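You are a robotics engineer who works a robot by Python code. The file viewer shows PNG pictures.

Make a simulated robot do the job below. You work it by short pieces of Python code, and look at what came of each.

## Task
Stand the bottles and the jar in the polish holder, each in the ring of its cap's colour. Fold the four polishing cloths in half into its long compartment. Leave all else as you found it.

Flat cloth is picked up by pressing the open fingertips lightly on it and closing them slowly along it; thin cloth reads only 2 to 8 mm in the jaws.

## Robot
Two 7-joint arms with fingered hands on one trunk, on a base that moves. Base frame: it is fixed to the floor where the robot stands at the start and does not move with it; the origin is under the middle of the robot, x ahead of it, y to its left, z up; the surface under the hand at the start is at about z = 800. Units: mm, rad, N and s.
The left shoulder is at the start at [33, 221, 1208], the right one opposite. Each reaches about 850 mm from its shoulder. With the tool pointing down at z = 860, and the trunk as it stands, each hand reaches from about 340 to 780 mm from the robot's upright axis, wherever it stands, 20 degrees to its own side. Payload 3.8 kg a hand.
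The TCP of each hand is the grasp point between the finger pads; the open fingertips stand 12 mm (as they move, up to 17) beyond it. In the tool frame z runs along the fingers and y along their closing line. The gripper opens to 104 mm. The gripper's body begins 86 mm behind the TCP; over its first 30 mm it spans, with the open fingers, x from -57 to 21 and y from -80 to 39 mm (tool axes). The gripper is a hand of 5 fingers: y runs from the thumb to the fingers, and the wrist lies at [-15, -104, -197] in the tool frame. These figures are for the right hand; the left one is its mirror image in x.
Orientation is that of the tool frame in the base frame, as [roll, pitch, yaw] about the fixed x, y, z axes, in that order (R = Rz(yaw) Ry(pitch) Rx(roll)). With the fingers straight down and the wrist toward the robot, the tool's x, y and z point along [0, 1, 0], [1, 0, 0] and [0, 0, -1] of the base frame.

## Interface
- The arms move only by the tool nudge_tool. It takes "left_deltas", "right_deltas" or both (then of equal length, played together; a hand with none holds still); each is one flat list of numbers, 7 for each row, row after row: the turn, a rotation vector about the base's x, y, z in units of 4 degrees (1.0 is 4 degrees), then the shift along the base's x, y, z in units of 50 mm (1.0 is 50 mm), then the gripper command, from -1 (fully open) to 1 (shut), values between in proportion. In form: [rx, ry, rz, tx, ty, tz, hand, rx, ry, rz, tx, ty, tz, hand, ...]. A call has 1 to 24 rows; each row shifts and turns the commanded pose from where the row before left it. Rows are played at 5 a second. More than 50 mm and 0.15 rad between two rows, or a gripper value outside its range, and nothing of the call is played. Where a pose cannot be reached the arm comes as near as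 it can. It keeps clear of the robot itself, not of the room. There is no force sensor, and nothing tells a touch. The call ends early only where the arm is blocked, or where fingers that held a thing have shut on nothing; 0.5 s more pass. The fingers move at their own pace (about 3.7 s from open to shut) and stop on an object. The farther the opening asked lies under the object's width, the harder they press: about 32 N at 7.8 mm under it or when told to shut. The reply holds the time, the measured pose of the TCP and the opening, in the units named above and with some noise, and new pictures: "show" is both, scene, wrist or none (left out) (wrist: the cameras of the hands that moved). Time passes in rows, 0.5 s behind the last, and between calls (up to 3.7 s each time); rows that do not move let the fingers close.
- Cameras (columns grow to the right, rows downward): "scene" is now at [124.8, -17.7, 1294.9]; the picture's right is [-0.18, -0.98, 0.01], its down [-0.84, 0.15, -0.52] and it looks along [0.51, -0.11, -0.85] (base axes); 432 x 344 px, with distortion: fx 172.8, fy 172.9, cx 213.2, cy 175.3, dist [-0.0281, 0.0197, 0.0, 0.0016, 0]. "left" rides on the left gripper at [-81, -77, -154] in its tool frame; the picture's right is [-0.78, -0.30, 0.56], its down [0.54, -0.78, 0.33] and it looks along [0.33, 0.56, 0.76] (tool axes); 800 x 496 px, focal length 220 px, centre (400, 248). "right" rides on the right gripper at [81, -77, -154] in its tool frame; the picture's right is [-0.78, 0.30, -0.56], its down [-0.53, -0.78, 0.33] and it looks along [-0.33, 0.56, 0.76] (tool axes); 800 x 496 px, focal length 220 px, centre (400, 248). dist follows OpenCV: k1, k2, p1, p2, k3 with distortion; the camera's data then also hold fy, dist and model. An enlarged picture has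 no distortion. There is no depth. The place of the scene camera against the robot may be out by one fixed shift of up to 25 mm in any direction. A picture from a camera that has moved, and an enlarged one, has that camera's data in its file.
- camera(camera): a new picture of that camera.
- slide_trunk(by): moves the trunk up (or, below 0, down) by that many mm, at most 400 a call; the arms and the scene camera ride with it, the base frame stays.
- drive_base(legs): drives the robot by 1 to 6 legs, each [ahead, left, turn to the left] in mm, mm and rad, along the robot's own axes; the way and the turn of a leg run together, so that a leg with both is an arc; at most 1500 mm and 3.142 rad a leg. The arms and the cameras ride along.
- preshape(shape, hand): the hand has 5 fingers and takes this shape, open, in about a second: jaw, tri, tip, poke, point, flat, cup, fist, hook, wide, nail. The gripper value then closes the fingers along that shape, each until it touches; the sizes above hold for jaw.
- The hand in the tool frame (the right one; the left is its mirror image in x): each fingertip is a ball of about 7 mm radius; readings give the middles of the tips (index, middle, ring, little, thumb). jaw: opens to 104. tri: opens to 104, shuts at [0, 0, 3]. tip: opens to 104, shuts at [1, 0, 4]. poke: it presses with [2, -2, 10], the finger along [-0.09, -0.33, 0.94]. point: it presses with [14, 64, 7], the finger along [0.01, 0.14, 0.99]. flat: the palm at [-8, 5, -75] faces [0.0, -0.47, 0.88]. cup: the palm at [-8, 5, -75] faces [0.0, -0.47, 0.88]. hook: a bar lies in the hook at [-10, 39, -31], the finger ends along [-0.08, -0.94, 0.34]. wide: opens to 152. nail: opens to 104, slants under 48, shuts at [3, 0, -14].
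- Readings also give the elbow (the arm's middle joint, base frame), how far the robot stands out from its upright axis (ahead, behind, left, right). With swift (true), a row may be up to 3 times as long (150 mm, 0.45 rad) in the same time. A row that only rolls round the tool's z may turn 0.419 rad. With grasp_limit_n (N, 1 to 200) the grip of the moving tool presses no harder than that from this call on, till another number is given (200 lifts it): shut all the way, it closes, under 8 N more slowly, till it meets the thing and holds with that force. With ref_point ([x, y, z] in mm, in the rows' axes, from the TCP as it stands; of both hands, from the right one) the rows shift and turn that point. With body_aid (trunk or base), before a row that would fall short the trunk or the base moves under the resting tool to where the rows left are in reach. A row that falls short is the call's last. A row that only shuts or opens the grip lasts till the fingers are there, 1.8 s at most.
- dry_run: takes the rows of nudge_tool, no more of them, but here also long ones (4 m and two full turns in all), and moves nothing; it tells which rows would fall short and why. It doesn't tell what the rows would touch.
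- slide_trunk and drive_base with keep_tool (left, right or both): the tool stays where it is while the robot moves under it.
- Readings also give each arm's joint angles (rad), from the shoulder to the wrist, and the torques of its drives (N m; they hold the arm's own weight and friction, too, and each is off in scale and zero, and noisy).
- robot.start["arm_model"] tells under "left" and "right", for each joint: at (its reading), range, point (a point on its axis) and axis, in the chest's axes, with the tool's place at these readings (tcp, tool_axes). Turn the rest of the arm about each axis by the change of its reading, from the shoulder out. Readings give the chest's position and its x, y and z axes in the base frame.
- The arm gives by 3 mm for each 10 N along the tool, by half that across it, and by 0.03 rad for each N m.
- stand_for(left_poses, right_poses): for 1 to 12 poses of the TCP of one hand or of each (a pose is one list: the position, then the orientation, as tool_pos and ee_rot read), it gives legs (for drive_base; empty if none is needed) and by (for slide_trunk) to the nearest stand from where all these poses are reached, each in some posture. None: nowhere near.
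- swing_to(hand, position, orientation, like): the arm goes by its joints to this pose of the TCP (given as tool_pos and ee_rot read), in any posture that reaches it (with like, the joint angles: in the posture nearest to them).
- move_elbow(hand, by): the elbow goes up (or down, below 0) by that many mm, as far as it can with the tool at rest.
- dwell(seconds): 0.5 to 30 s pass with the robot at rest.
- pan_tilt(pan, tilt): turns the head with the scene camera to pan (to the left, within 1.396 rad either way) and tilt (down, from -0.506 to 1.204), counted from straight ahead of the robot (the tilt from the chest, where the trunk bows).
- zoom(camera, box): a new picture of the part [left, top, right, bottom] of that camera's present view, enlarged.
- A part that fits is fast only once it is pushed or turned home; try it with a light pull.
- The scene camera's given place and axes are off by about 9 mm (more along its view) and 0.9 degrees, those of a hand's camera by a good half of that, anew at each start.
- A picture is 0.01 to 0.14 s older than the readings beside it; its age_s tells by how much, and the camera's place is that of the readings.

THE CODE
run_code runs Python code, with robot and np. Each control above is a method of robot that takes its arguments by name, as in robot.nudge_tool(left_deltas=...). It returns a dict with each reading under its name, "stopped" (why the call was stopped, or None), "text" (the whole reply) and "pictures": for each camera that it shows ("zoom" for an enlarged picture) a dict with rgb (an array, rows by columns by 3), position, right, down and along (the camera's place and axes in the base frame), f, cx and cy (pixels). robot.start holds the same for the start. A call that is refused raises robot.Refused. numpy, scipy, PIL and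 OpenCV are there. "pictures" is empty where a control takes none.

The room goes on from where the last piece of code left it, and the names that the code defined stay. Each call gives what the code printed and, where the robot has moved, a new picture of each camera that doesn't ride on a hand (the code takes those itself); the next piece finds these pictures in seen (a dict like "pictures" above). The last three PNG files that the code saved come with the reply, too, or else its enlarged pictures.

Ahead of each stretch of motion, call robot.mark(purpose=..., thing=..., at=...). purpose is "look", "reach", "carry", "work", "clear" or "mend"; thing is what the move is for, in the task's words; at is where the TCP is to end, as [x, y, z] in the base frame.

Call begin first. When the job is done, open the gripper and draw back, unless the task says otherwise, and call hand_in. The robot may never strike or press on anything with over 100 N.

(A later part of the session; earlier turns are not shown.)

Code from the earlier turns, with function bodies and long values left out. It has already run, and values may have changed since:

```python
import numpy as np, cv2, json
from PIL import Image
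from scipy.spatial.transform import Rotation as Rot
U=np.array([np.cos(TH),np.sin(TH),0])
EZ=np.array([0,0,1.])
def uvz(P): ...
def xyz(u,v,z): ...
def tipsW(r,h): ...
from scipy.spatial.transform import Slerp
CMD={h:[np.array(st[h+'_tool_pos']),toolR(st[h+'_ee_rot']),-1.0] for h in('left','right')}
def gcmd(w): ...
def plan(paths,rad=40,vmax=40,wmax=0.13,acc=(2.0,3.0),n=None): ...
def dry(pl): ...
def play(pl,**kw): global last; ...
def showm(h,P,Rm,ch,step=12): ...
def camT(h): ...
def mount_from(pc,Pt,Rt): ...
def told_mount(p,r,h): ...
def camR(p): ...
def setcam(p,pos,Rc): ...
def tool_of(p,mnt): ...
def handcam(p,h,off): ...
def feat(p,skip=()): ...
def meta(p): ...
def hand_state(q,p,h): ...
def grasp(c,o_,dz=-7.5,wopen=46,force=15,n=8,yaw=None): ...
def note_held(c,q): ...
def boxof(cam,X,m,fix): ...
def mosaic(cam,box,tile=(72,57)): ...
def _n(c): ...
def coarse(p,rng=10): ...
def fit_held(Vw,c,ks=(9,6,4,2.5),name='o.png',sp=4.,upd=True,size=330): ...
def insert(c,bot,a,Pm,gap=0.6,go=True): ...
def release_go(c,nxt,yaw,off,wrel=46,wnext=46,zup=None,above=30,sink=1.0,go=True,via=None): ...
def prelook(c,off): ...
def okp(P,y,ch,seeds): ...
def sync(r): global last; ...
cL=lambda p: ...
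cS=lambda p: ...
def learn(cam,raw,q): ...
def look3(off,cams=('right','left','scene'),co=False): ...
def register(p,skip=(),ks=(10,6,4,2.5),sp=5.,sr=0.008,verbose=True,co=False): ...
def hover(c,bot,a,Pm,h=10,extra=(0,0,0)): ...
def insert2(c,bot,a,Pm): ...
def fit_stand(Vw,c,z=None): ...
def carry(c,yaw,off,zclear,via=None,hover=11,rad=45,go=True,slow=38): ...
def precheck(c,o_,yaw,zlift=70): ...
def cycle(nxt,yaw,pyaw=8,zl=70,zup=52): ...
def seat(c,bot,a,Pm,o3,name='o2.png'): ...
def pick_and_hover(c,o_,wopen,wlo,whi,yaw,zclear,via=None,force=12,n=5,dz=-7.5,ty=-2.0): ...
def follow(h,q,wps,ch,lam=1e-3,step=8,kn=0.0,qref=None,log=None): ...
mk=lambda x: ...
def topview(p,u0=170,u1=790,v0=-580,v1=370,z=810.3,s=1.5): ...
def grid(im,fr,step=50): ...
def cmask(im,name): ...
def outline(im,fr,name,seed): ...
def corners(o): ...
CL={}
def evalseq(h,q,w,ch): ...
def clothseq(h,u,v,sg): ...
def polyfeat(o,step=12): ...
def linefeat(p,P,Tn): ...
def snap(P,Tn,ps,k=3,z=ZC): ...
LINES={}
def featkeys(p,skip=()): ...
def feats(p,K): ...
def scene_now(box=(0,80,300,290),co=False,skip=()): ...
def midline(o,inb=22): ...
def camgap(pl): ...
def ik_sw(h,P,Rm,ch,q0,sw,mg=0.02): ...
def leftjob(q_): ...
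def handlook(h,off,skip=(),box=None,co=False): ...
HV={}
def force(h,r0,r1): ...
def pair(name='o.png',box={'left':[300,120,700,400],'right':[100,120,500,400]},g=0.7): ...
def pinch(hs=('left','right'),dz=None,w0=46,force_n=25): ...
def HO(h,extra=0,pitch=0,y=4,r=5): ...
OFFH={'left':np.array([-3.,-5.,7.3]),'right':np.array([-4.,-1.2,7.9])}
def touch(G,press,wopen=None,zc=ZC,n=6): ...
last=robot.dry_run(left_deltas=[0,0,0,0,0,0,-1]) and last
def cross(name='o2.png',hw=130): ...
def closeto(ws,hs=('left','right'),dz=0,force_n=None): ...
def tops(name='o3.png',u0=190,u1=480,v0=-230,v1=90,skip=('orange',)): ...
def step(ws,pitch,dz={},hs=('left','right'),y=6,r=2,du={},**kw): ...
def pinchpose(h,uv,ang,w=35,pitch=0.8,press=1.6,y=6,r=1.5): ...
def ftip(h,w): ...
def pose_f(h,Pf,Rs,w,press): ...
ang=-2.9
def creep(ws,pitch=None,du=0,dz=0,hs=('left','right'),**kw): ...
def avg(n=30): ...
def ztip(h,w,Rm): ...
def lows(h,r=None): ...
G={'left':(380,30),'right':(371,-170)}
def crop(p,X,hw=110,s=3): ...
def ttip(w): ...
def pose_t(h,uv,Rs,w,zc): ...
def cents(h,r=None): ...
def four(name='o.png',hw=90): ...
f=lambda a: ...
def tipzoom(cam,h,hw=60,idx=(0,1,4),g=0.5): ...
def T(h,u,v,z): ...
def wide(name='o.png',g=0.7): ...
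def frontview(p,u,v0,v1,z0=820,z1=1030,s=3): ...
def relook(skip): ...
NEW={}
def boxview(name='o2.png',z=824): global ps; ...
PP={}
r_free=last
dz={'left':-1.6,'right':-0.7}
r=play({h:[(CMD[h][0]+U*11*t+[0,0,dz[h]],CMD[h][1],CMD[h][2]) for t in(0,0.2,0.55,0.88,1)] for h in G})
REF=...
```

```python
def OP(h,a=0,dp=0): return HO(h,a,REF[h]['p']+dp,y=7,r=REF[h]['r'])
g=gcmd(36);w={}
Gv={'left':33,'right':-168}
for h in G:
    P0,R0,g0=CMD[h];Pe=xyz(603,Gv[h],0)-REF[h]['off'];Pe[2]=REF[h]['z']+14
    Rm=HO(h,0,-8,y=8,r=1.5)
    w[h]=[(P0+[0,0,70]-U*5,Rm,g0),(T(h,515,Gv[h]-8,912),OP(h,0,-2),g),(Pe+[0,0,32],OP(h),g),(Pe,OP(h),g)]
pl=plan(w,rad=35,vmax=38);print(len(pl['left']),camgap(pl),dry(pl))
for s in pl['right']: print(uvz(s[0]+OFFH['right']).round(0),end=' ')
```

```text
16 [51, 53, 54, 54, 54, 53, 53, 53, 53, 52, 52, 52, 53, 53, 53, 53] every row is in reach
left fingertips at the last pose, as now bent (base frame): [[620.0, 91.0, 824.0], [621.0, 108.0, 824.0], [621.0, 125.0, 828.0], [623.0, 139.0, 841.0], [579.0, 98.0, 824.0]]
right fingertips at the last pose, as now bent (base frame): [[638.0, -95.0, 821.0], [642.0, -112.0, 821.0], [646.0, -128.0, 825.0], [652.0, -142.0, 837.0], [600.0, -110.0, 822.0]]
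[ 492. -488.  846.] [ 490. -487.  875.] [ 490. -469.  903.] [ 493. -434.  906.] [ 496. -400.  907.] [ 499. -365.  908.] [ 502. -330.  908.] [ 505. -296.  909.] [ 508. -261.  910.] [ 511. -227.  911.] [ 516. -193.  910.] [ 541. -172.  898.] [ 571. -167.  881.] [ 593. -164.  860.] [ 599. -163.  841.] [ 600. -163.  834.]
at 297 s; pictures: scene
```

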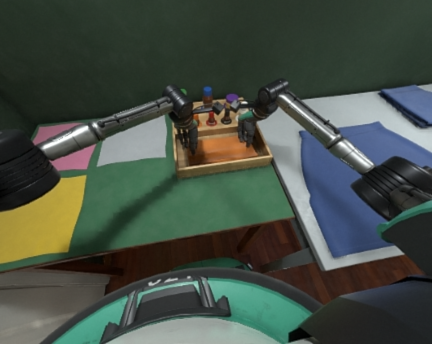

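```python
robot.mark(purpose='reach',thing='grey polishing cloth',at=[float(x) for x in w['right'][-1][0]])
r=play(pl)
if r['stopped']: sync(r)
r_free=r
for h in G: OFFH[h]=REF[h]['off'].copy()
ROT={}
def relook(skip):
    for h in('left','right'):
        raw=mosaic(h,[300,20,740,470] if h=='left' else [60,20,500,470],tile=(400,248))
        q=register(handcam(raw,h,OFFH[h]),ks=(14,8,4,2.5),skip=skip,sr=0.008);o,dR=hand_state(q,raw,h);HV[h]=q;NEW[h]=o;ROT[h]=dR
        print(h,'tcp',uvz(np.array(last[h+'_tool_pos'])+o).round(1),'tips',uvz(tipsW(last,h)+o)[[0,1,3,4]].round(1).tolist())
def topv(u0,u1,v0,v1,name='o3.png',z=810.3,s=2.3):
    Image.fromarray(np.hstack([grid(*topview(HV[h],u0,u1,v0,v1,z=z,s=s)) for h in('left','right')])).save(name)
relook(('orange',));topv(470,770,-250,90);print(ROT)
four(hw=200)
```

```text
left [600.2, 98.1, 828.2] err [ 0.7  0.1 -0.1] [ 0.1  0.3 -0. ] open 32.8 elbow [185.0, 177.0, 1117.1] q [1.218, 0.778, -1.421, 1.176, 1.052, -0.702, 0.436] tq [12.84, 2.2, 5.34, -0.38, -0.38, 0.8, 0.11]
right [620.7, -105.1, 825.9] err [ 0.6 -0.   0.9] [-0.1 -0.   0.1] open 36.0 elbow [289.0, -371.0, 1085.9] q [1.168, -0.152, -1.203, 0.639, 0.487, -0.923, 0.81] tq [13.4, -4.19, 3.45, 5.13, -0.5, 0.4, 0.11]
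t 300.4 stopped None chest [-20.7, -251.8, 1211.7] base [-11.7, -250.6, 0.103]
reg [-4.5 -1.5 -0.7] [ 0.06 -0.01 -0.16] n 92 inl 90 med 0.17
true-told [-7.1 -6.6  6.9] [ 0.06 -0.01 -0.16]
left tcp [599.3  31.9 835.1] tips [[624.2, 23.6, 830.7], [625.2, 39.9, 830.8], [631.3, 70.1, 848.4], [573.5, 35.2, 832.3]]
reg [-4.8  0.1 -1.1] [-0.26 -0.47  0.33] n 95 inl 89 med 0.12
true-told [-6.5 -1.9  7.1] [-0.26 -0.47  0.33]
right tcp [ 600.4 -167.8  833. ] tips [[624.7, -158.5, 828.5], [627.1, -176.0, 829.1], [632.2, -206.7, 845.7], [574.7, -170.7, 829.8]]
{'left': array([[ 9.99996286e-01,  2.71682097e-03, -2.18026580e-04],
       [-2.71703719e-03,  9.99995811e-01, -9.97626296e-04],
       [ 2.15315295e-04,  9.98214977e-04,  9.99999479e-01]]), 'right': array([[ 0.99995079, -0.00567385, -0.00813767],
       [ 0.00571055,  0.9999736 ,  0.00449366],
       [ 0.00811196, -0.00453991,  0.99995679]])}
at 300 s; pictures: scene, o3.png, o.png
```

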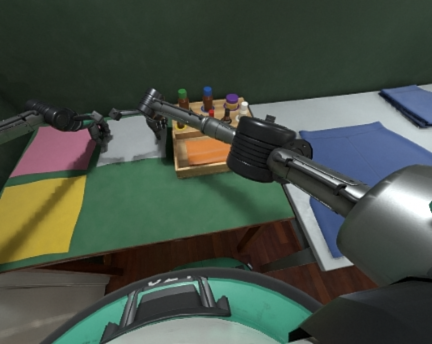

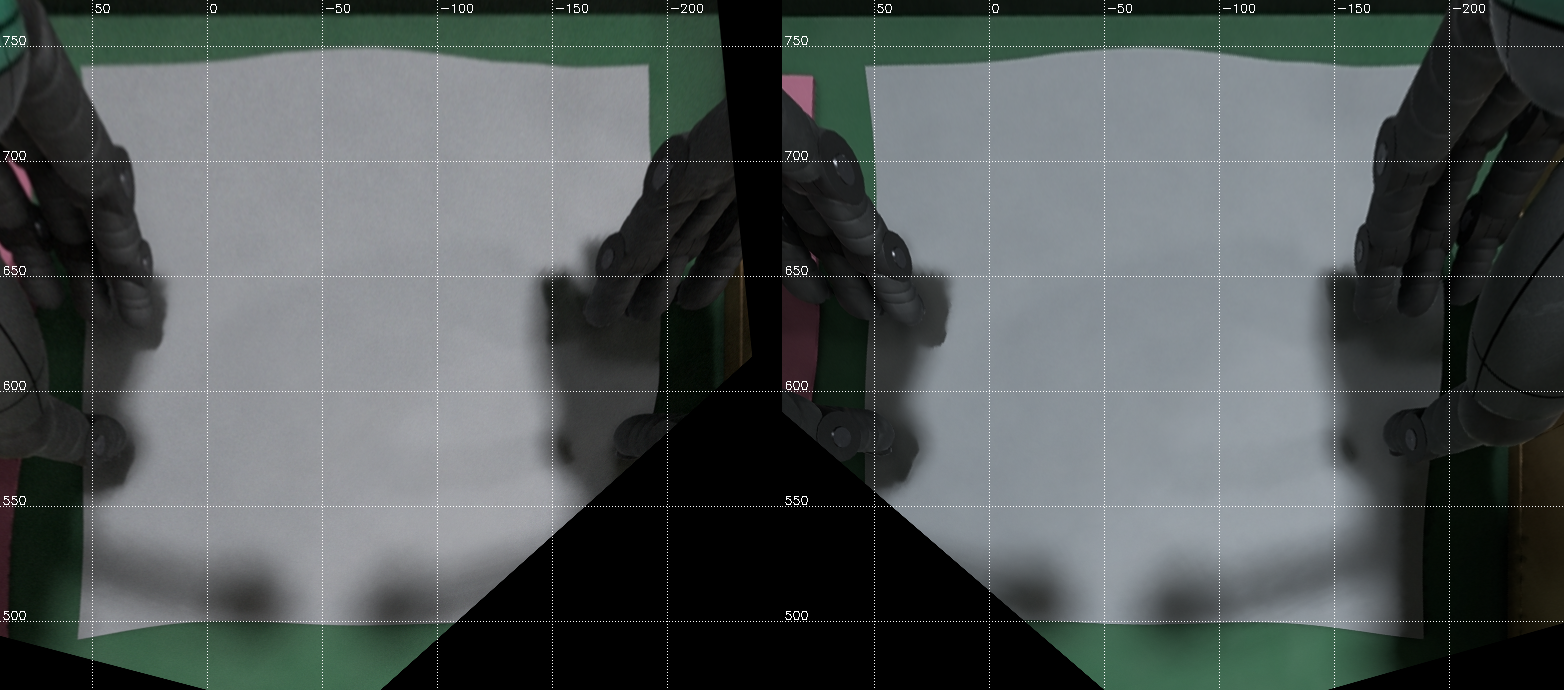

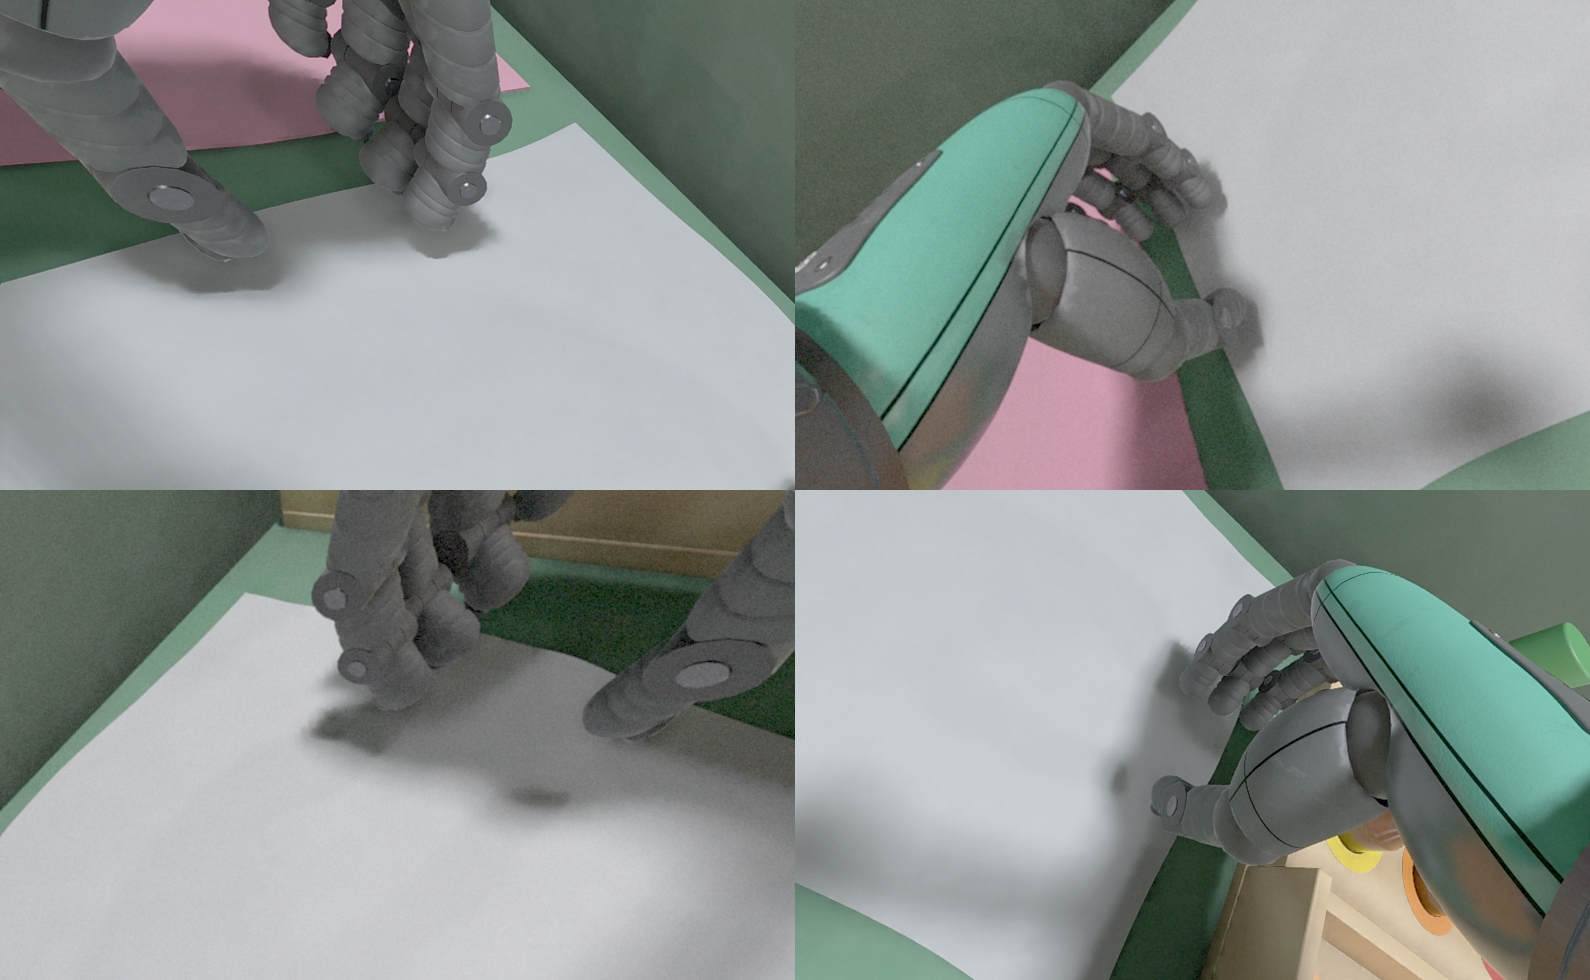

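```python
CORR={}
def target(h,uv,a=0,press=1.8):
    CORR[h]=Rot.from_rotvec(np.radians(REF[h]['rot'])).as_matrix()@ROT[h].T
    P=xyz(*uv,0)-NEW[h];P[2]=REF[h]['z']+REF[h]['off'][2]-NEW[h][2]-press
    return P,CORR[h]@OP(h,a)
def down(G,a=0,press=1.8):
    global PP,ang
    ang=a;PP={h:target(h,G[h],a,press) for h in G};seq={}
    for h in G:
        OFFH[h]=NEW[h].copy();P,Rs=PP[h];P0,R0,g=CMD[h];d=P0[2]-P[2]
        seq[h]=[(np.r_[(P0+(P-P0)*t)[:2],P[2]+d*k],Rs,gcmd(36)) for t,k in((0.5,0.8),(0.9,0.5),(1,0.25),(1,0.07),(1,0))]
    print(camgap(seq));r=play(seq,grasp_limit_n=20)
    for h in G: print(h,cents(h),force(h,r_free,r).round(1),r[h+'_fingertips'])
G={'left':(603.5,32),'right':(603.5,-172)}
robot.mark(purpose='reach',thing='grey polishing cloth',at=[float(x) for x in target('right',G['right'])[0]])
down(G)
four(hw=120)
```

```text
[57, 58, 59, 59, 59]
left [605.5, 97.7, 815.2] err [ 1.2 -1.   2.1] [ 0.1 -0.2 -0. ] open 33.6 elbow [191.0, 168.0, 1109.9] q [1.204, 0.738, -1.422, 1.11, 1.059, -0.668, 0.414] tq [11.88, 3.0, 3.93, 0.04, -0.39, 0.45, 0.15]
right [624.1, -108.5, 812.5] err [-0.1  0.5  3.3] [ 0.1 -0.1  0.2] open 36.6 elbow [292.1, -366.1, 1094.1] q [1.218, -0.161, -1.375, 0.559, 0.649, -0.833, 0.841] tq [11.4, -2.13, 2.46, 3.31, -0.18, 0.11, 0.01]
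t 301.9 stopped None chest [-21.8, -252.1, 1211.1] base [-11.7, -250.6, 0.103]
left [810.7 810.9 815.8 828.5 812.3] [ 1.6 -0.1  1. ] [[-5.3, 25.7, 4.5], [11.0, 24.7, 4.8], [28.2, 26.6, 0.3], [42.2, 27.1, -12.0], [0.1, -26.1, 2.7]]
right [808.3 808.8 811.9 825.1 809. ] [-1.4  0.4  5.2] [[6.2, 25.2, 4.7], [-11.5, 25.4, 3.9], [-27.8, 25.7, 0.6], [-42.4, 26.8, -12.9], [-1.2, -26.2, 3.0]]
at 302 s; pictures: scene, o.png
```

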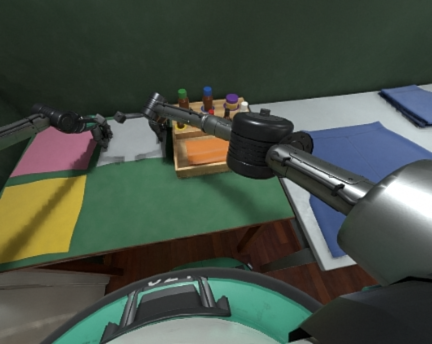

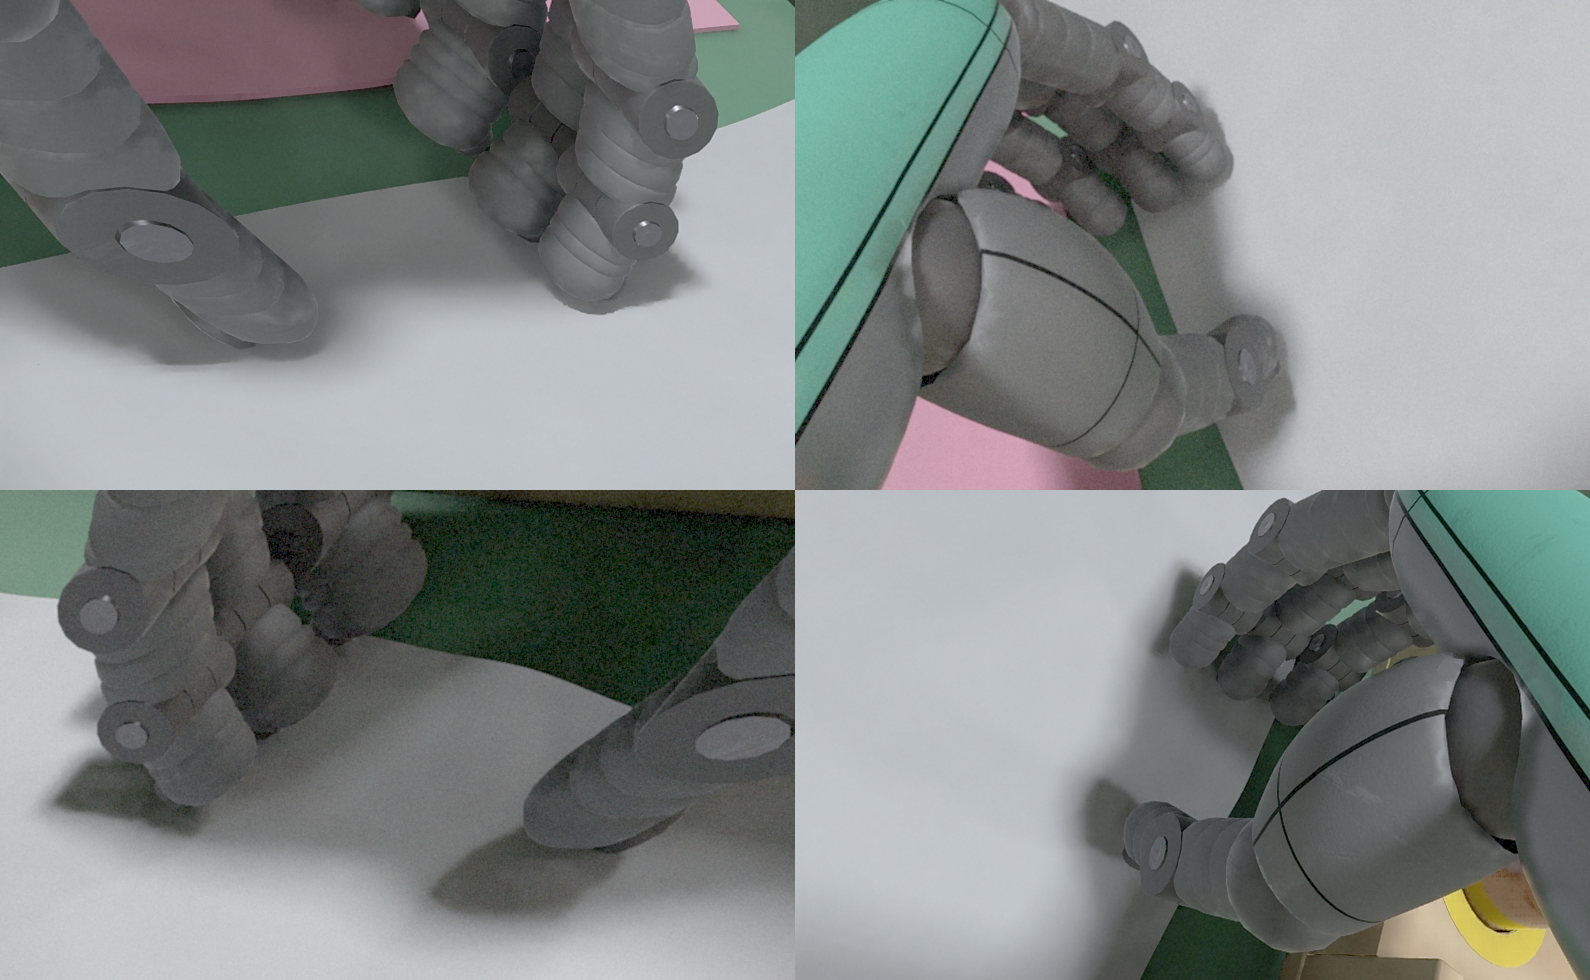

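```python
def sweep(dz,du=-4,dp=0.7,ws=(36,32,28.5,25),hs=('left','right')):
    seq={};n=len(ws)-1
    for h in hs:
        P0,R0,g=CMD[h];R1=CORR[h]@OP(h,ang,dp);sl=Slerp([0,1],Rot.from_matrix([R0,R1]))
        seq[h]=[(P0+[0,0,dz[h]]+U*du*i/n,sl(i/n).as_matrix(),gcmd(w)) for i,w in enumerate(ws)]
    r=play(seq)
    if r['stopped']: sync(r)
    for h in hs: print(h,cents(h),force(h,r_free,r).round(1),r[h+'_fingertips'])
sweep({'left':0.1,'right':0.7})
MOVED=['orange','grey'];relook(tuple(MOVED));topv(470,770,-250,90);four(hw=120)
```

```text
STOPPED time_s: 303.9
left_tool_pos: [601.1, 97.6, 815.5]
left_ee_rot: [3.121, -0.025, 1.55]
left_opening: 23.2
left_shape: jaw
left_fingertips: [[-5.7, 21.7, 5.6], [10.8, 18.7, 4.6], [27.6, 20.1, -0.2], [43.4, 21.5, -12.1], [0.1, -20.8, 3.6]]
left_joint angles: [1.194, 0.766, -1.421, 1.155, 1.028, -0.663, 0.45]
left_joint torques: [12.12, 2.74, 4.56, -0.63, -0.26, 0.58, 0.09]
left_elbow: [185.0, 174.1, 1109.9]
right_tool_pos: [620.0, -109.0, 811.4]
right_ee_rot: [3.124, -0.014, 1.796]
right_opening: 16.2
right_shape: jaw
right_fingertips: [[6.3, 14.2, 3.8], [-10.3, 14.1, 3.3], [-28.0, 11.5, 0.4], [-43.0, 12.3, -12.9], [0.9, -8.8, 0.7]]
right_joint angles: [1.206, -0.124, -1.388, 0.637, 0.616, -0.855, 0.888]
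right_joint torques: [12.99, -2.65, 3.73, 2.95, -0.29, 0.19, 0.01]
right_elbow: [294.1, -375.8, 1090.1]
left joints allow a turn about the tool's z of: [0.873, -1.571]
right joints allow a turn about the tool's z of: [0.349, -0.524]
trunk travel left (down, up): [-283.0, 174.0]
robot x, y, heading: [-11.7, -250.6, 0.103]
stands out: [700.0, 350.0, 470.0, 330.0]
chest position: [-20.9, -252.0, 1211.1]
chest axes: [[0.9915, 0.1023, -0.0807], [-0.1027, 0.9947, 0.0], [0.0803, 0.0083, 0.9967]]
head pan, tilt: [-0.185, 0.941]
stopped in row 4 (left hand): the held thing left the tool; the commanded pose is now the measured one
left [601.1, 97.6, 815.5] err [ 0.7 -0.7  2.3] [ 0.1 -0.1  0.1] open 23.2 elbow [185.0, 174.1, 1109.9] q [1.194, 0.766, -1.421, 1.155, 1.028, -0.663, 0.45] tq [12.12, 2.74, 4.56, -0.63, -0.26, 0.58, 0.09]
right [620.0, -109.0, 811.4] err [-0.2  0.4  1.5] [-0.1  0.1  0.2] open 16.2 elbow [294.1, -375.8, 1090.1] q [1.206, -0.124, -1.388, 0.637, 0.616, -0.855, 0.888] tq [12.99, -2.65, 3.73, 2.95, -0.29, 0.19, 0.01]
t 303.9 stopped stopped in row 4 (left hand): the held thing left the tool; the commanded pose is now the measured one chest [-20.9, -252.0, 1211.1] base [-11.7, -250.6, 0.103]
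left [601.1, 97.6, 815.5] err [0. 0. 0.] [0. 0. 0.] open 23.2 elbow [185.0, 174.1, 1109.9] q [1.194, 0.766, -1.421, 1.155, 1.028, -0.663, 0.45] tq [12.12, 2.74, 4.56, -0.63, -0.26, 0.58, 0.09]
right [620.0, -109.0, 811.4] err [0. 0. 0.] [0. 0. 0.] open 16.2 elbow [294.1, -375.8, 1090.1] q [1.206, -0.124, -1.388, 0.637, 0.616, -0.855, 0.888] tq [12.99, -2.65, 3.73, 2.95, -0.29, 0.19, 0.01]
t 303.9 stopped stopped in row 4 (left hand): the held thing left the tool; the commanded pose is now the measured one chest [-20.9, -252.0, 1211.1] base [-11.7, -250.6, 0.103]
left [810.1 811.5 816.8 829.1 811.6] [ 1.  -0.2  0.8] [[-5.7, 21.7, 5.6], [10.8, 18.7, 4.6], [27.6, 20.1, -0.2], [43.4, 21.5, -12.1], [0.1, -20.8, 3.6]]
right [808.  808.3 810.9 824.  810.5] [-1.   1.   2.1] [[6.3, 14.2, 3.8], [-10.3, 14.1, 3.3], [-28.0, 11.5, 0.4], [-43.0, 12.3, -12.9], [0.9, -8.8, 0.7]]
reg [-0.3  1.4  0.6] [ 0.06  0.08 -0.08] n 42 inl 39 med 0.08
true-told [-7.4 -5.1  7.5] [ 0.06  0.08 -0.08]
left tcp [599.9  32.8 823. ] tips [[620.9, 24.6, 817.7], [619.9, 41.3, 819.1], [626.2, 73.0, 836.6], [579.4, 35.5, 819.0]]
reg [-1.7  0.5  0.1] [-0.34 -0.18  0.26] n 42 inl 42 med 0.08
true-told [-7.5 -1.9  7.8] [-0.34 -0.18  0.26]
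right tcp [ 598.4 -171.5  819.2] tips [[611.8, -163.4, 815.7], [613.7, -179.9, 816.0], [615.8, -212.8, 831.7], [589.6, -171.7, 818.3]]
at 304 s; pictures: scene, o3.png, o.png
```

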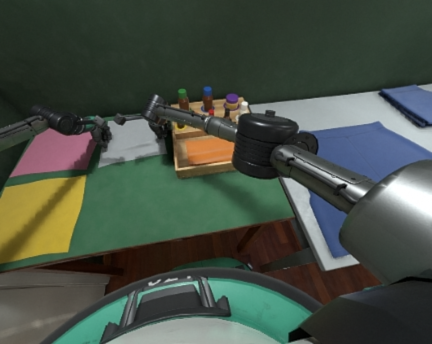

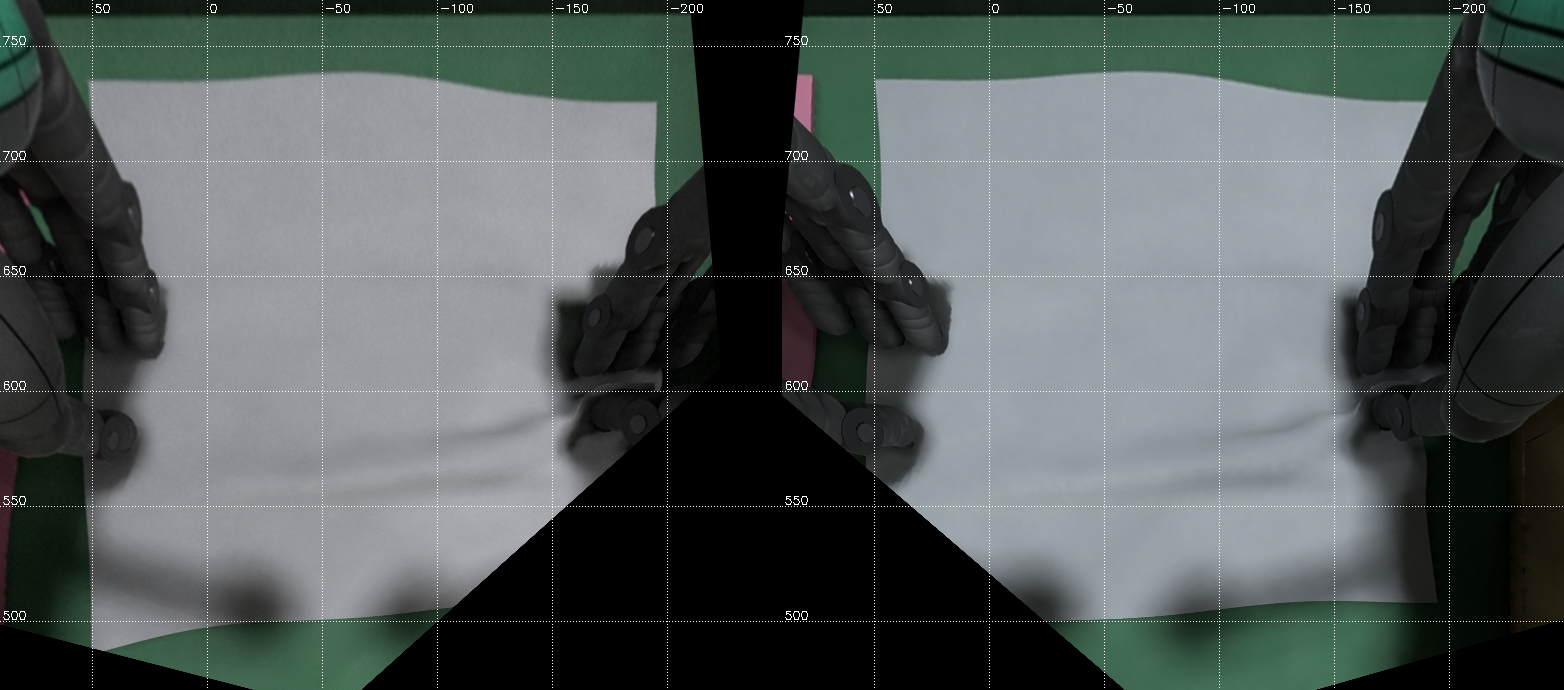

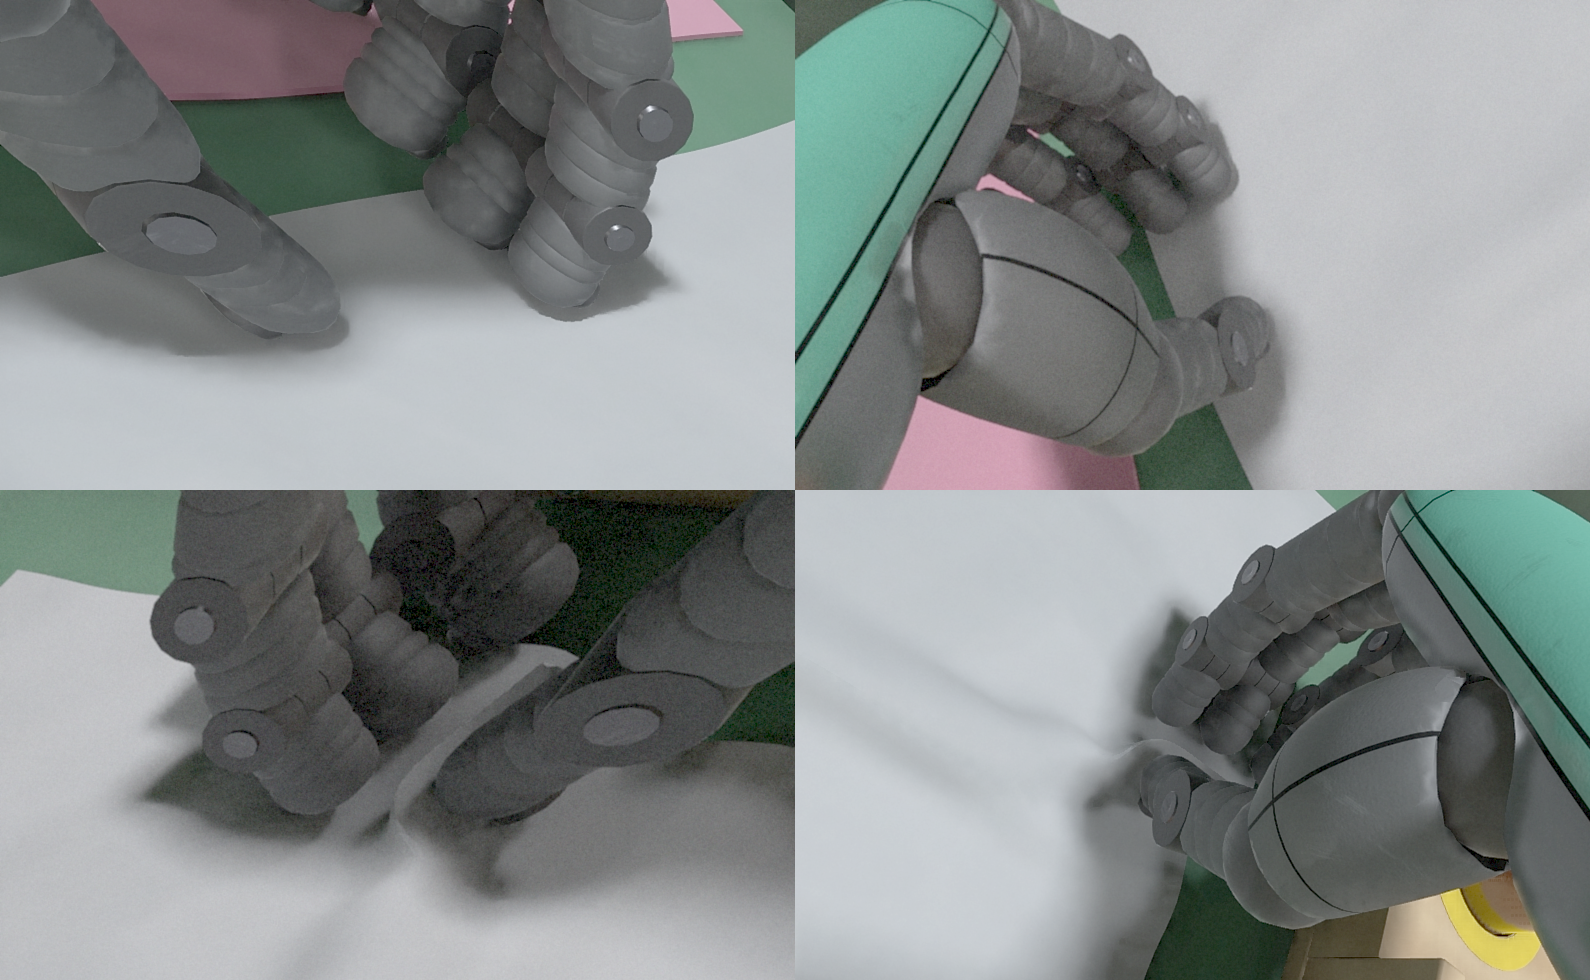

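```python
REF['left'].update(p=1.5,r=-0.6,z=814.6)
g=gcmd(36);seq={}
P0,R0,_=CMD['right'];R1=CORR['right']@OP('right')
seq['right']=[(P0+U*du+EZ*dz,R1,g) for du,dz in((0.5,-0.3),(1.2,-0.3),(2,-0.3),(2.7,-0.3),(3,0),(3,5),(8,9),(14,10),(17,10))]
P0,R0,_=CMD['left'];R1=CORR['left']@OP('left')
seq['left']=[(P0+U*du+EZ*dz,R1,gg) for du,dz,gg in((0,4,gcmd(25)),(0,7,gcmd(25)),(2,7,g),(4,7,g),(6,7,g),(8,7,g),(10,7,g),(11,7,g),(12,7,g))]
print(camgap(seq))
robot.mark(purpose='mend',thing='grey polishing cloth',at=[float(x) for x in seq['right'][-1][0]])
r=play(seq)
if r['stopped']: sync(r)
r_free=r
relook(tuple(MOVED));topv(470,770,-250,90);four(hw=150)
```

```text
[60, 60, 60, 60, 60, 60, 60, 60, 60]
right [637.6, -108.3, 820.3] err [ 0.7 -1.  -1.1] [0.1 0.  0.1] open 32.8 elbow [287.0, -342.0, 1108.9] q [1.264, -0.248, -1.396, 0.372, 0.754, -0.77, 0.747] tq [14.15, -2.97, 2.45, 3.74, -0.37, 0.44, 0.09]
left [613.6, 99.5, 821.0] err [ 0.6  0.7 -1.5] [ 0.1  0.1 -0. ] open 33.8 elbow [194.1, 165.0, 1111.1] q [1.208, 0.724, -1.405, 1.077, 1.093, -0.665, 0.372] tq [13.74, 2.26, 5.47, -0.33, -0.38, 0.84, 0.14]
t 306.1 stopped None chest [-20.8, -251.7, 1211.8] base [-11.7, -250.6, 0.103]
reg [-1.8  0.9  1.4] [ 0.11  0.03 -0.  ] n 38 inl 37 med 0.07
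true-told [-8.9 -5.4  8.4] [ 0.11  0.03 -0.  ]
left tcp [611.1  33.2 829.4] tips [[635.2, 24.4, 825.1], [637.4, 41.2, 826.4], [644.0, 72.0, 842.2], [584.8, 36.6, 825.9]]
reg [-1.5  0.8 -0.2] [-0.39 -0.17  0.24] n 49 inl 49 med 0.15
true-told [-7.4 -1.7  7.5] [-0.39 -0.17  0.24]
right tcp [ 616.1 -172.4  827.8] tips [[640.6, -163.4, 824.1], [642.1, -179.6, 823.6], [648.6, -211.7, 839.4], [591.8, -175.9, 824.4]]
at 306 s; pictures: scene, o3.png, o.png
```

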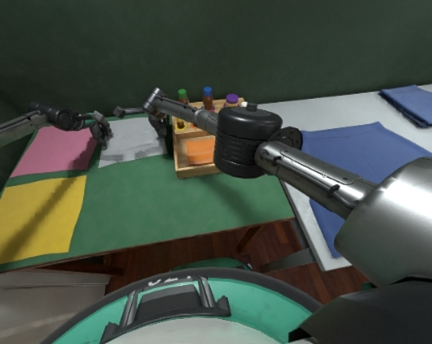

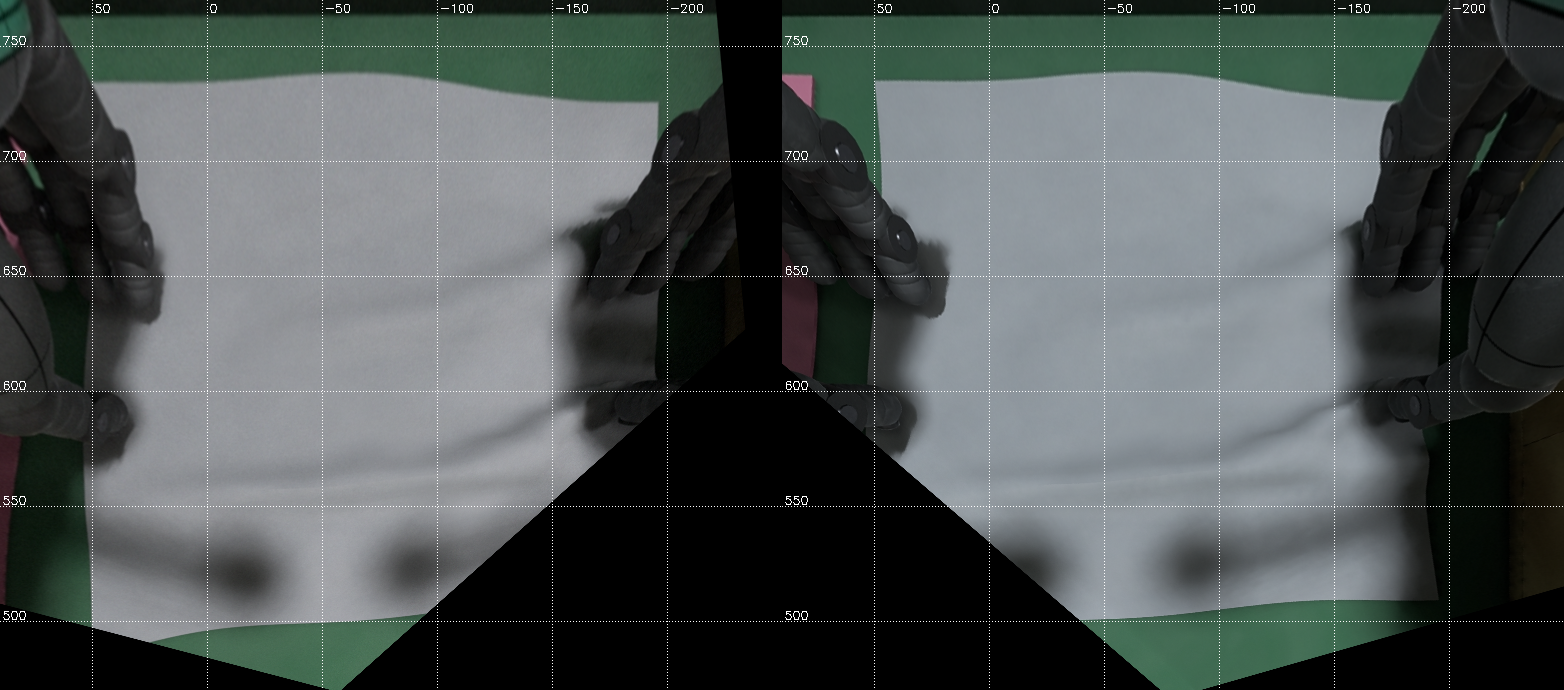

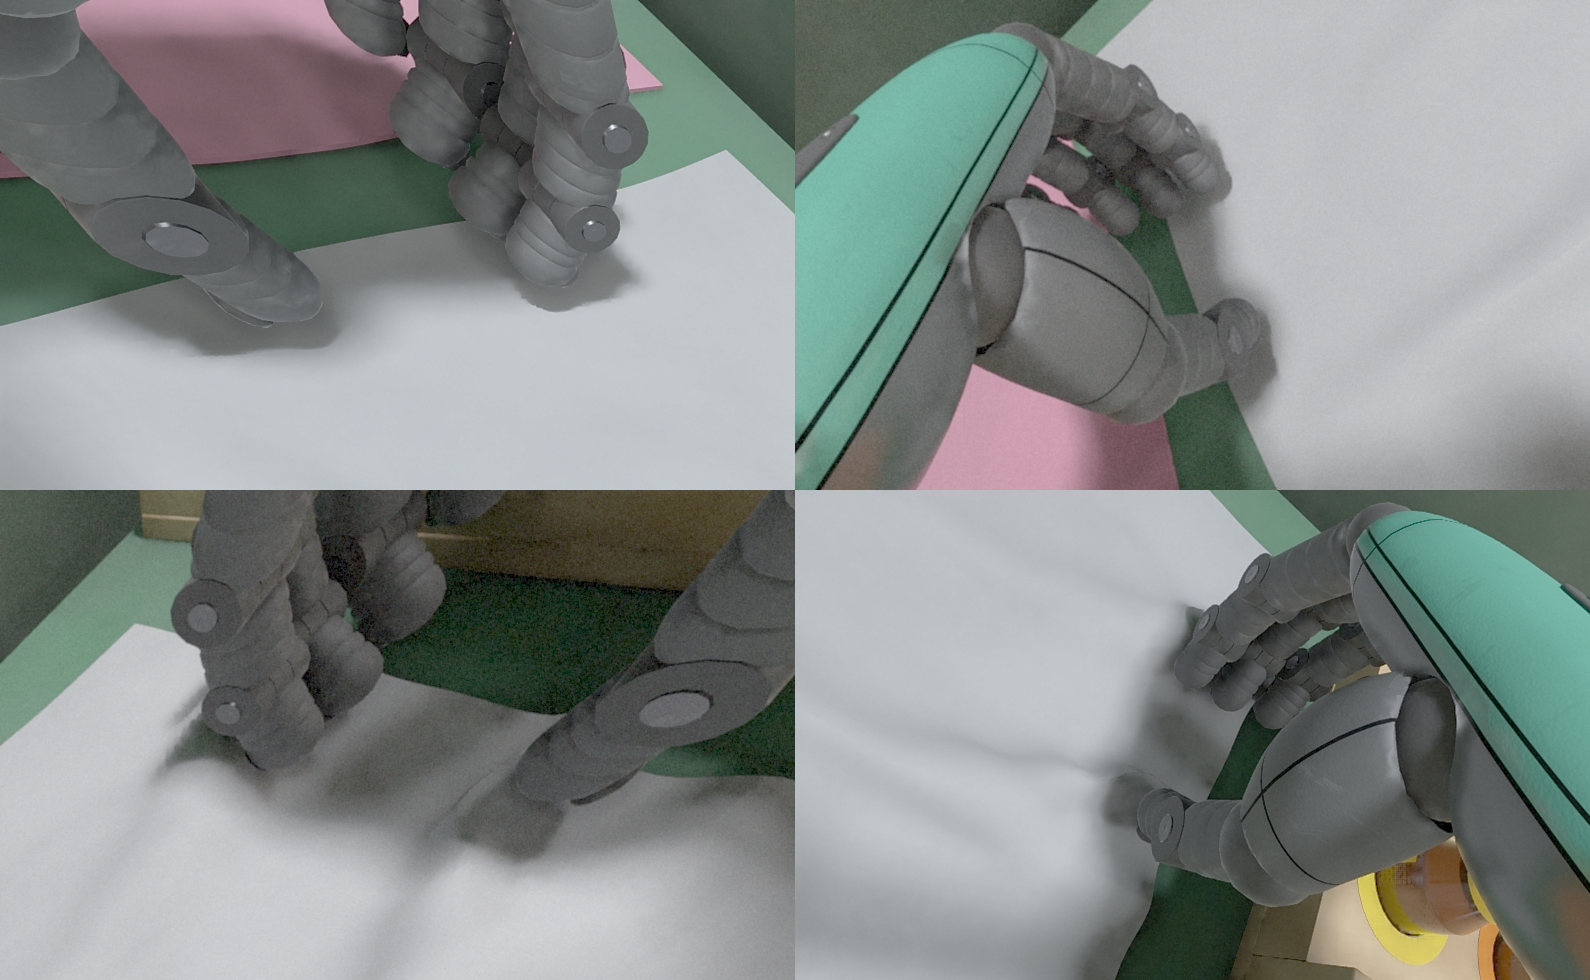

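```python
ang=1.5
G={'left':(611,31),'right':(618.5,-172)};WO={'left':36,'right':29}
OFFH['left']=np.array([-7.5,-5.8,7.3]);OFFH['right']=np.array([-7.0,-1.8,7.3])
ZP={'left':813.5,'right':809.9};seq={}
for h in G:
    P=xyz(*G[h],0)-OFFH[h];P[2]=ZP[h];Rs=CORR[h]@OP(h,ang);P0,R0,g=CMD[h];d=P0[2]-P[2]
    seq[h]=[(np.r_[(P0+(P-P0)*t)[:2],P[2]+d*k],Rs,gcmd(WO[h])) for t,k in((0.6,0.95),(1,0.7),(1,0.35),(1,0.08),(1,0))]
print(camgap(seq),dry(seq))
```

```text
[60, 60, 60, 60, 60] every row is in reach
left fingertips at the last pose, as now bent (base frame): [[638.0, 92.0, 809.0], [638.0, 109.0, 809.0], [639.0, 126.0, 813.0], [640.0, 141.0, 825.0], [587.0, 98.0, 809.0]]
right fingertips at the last pose, as now bent (base frame): [[663.0, -96.0, 806.0], [667.0, -112.0, 805.0], [672.0, -129.0, 808.0], [676.0, -143.0, 821.0], [616.0, -114.0, 806.0]]
at 306 s; pictures: scene
```

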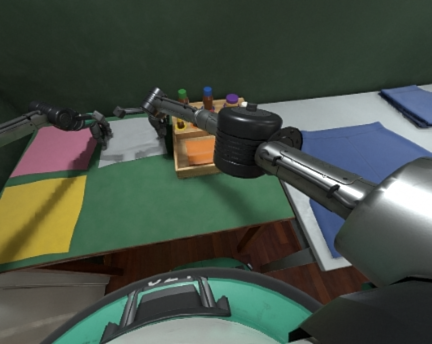

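```python
robot.mark(purpose='reach',thing='grey polishing cloth',at=[float(x) for x in seq['right'][-1][0]])
r=play(seq)
if r['stopped']: sync(r)
for h in G: print(h,cents(h),force(h,r_free,r).round(1),r[h+'_fingertips'])
four(hw=120)
```

```text
left [612.8, 98.2, 815.2] err [0.4 0.6 1.7] [0.1 0.2 0.1] open 35.0 elbow [194.9, 164.0, 1108.0] q [1.199, 0.717, -1.407, 1.075, 1.054, -0.665, 0.428] tq [12.05, 1.91, 4.18, -0.72, -0.3, 0.53, 0.09]
right [638.2, -108.0, 811.8] err [-1.4 -0.4  1.9] [ 0.1 -0.3 -0.1] open 23.4 elbow [270.9, -310.9, 1115.0] q [1.292, -0.367, -1.606, 0.131, 1.066, -0.654, 0.609] tq [11.64, -2.43, 0.81, 0.49, -0.12, -0.09, 0.01]
t 307.6 stopped None chest [-21.1, -252.1, 1211.3] base [-11.7, -250.6, 0.103]
left [810.8 812.  815.7 827.9 811.4] [-0.1  0.1  3.1] [[-5.9, 24.9, 4.7], [11.1, 25.1, 3.7], [28.8, 26.4, 0.3], [42.7, 28.2, -11.7], [0.3, -25.9, 3.4]]
right [808.6 808.7 811.1 822.7 810.7] [-0.8  1.4  4.7] [[5.7, 16.9, 3.7], [-10.6, 20.3, 3.4], [-27.5, 14.7, 0.6], [-42.3, 17.7, -11.2], [1.2, -12.9, 0.8]]
at 308 s; pictures: scene, o.png
```

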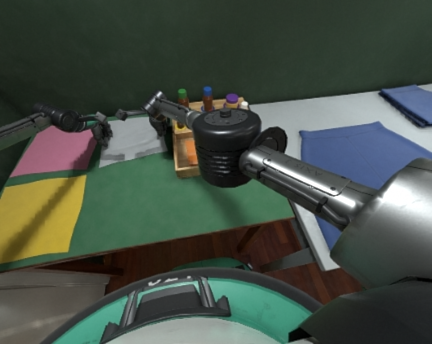

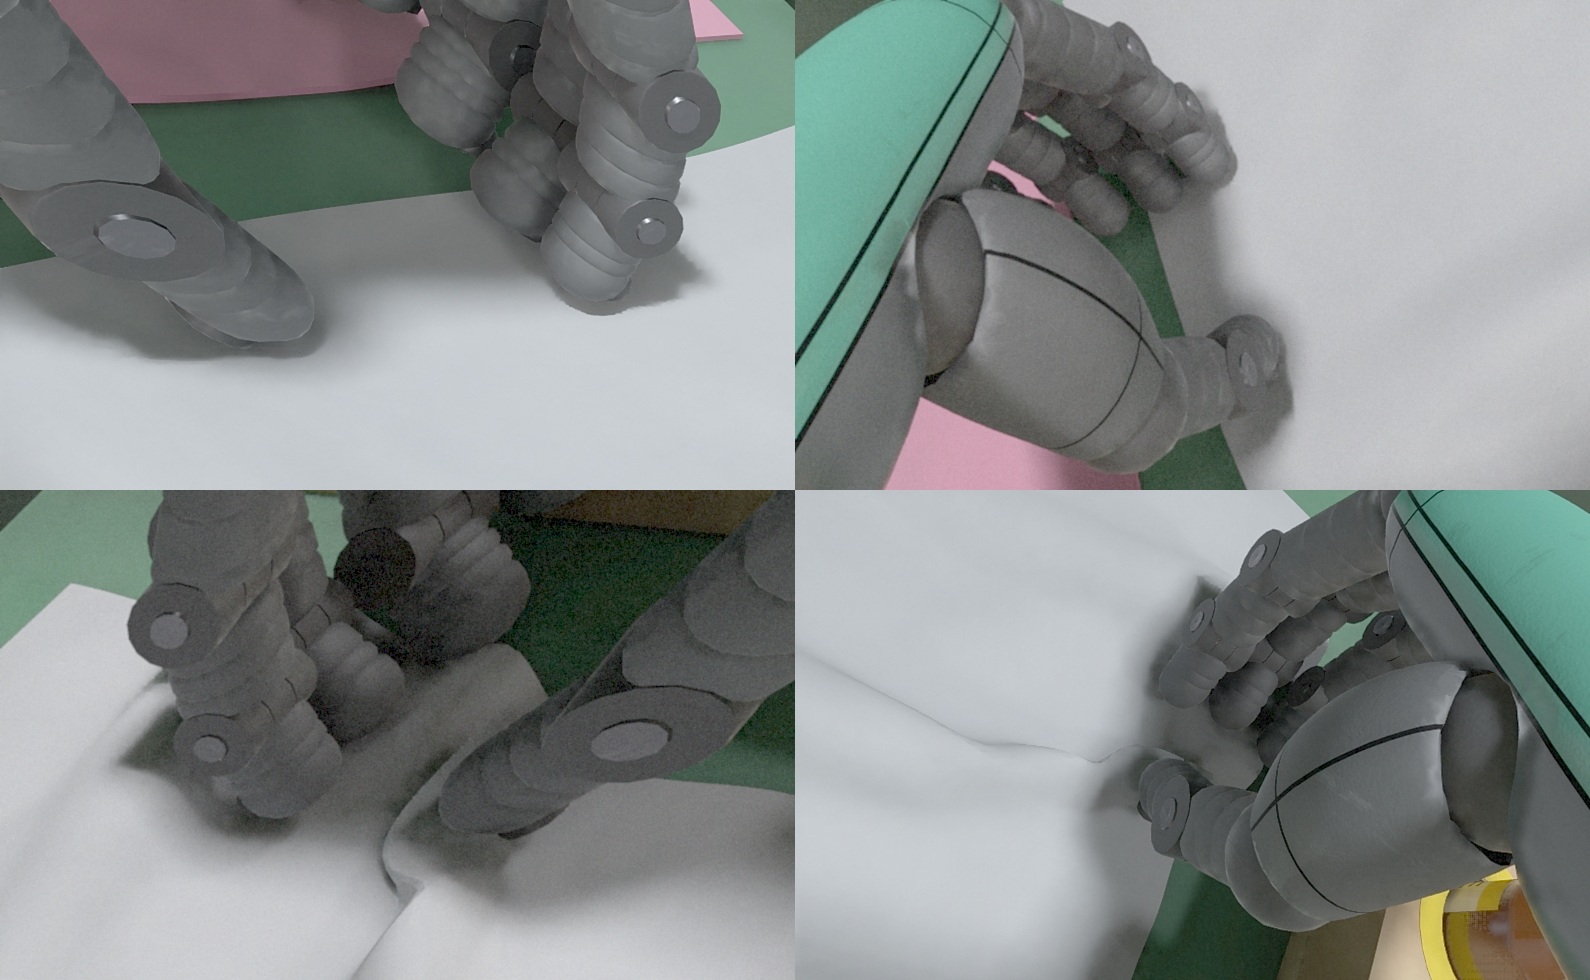

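```python
relook(tuple(MOVED));topv(470,770,-250,90)
a=[f(tipzoom(c,'right',hw,g=0.75)) for c,hw in(('left',100),('right',60))]
im=np.hstack(a).astype(float);lo,hi=np.percentile(im,[2,99]);Image.fromarray(np.clip((im-lo)/(hi-lo),0,1).__pow__(0.7).__mul__(255).astype(np.uint8)).save('o.png')
```

```text
reg [1.6 1.2 0.3] [-0.06  0.23 -0.28] n 37 inl 37 med 0.12
true-told [-6.1 -5.1  7.2] [-0.06  0.23 -0.28]
left tcp [612.9  32.  822.4] tips [[637.2, 23.8, 818.1], [639.0, 40.7, 819.3], [644.8, 71.7, 835.1], [587.2, 34.8, 818.5]]
reg [-1.1  0.5 -0.7] [-0.39 -0.08  0.27] n 48 inl 48 med 0.12
true-told [-7.6 -1.9  7.1] [-0.39 -0.08  0.27]
right tcp [ 616.4 -172.3  818.9] tips [[632.4, -164.1, 815.6], [638.1, -179.8, 815.7], [640.0, -211.8, 829.7], [603.5, -173.0, 818.0]]
at 308 s; pictures: o3.png, o.png
```

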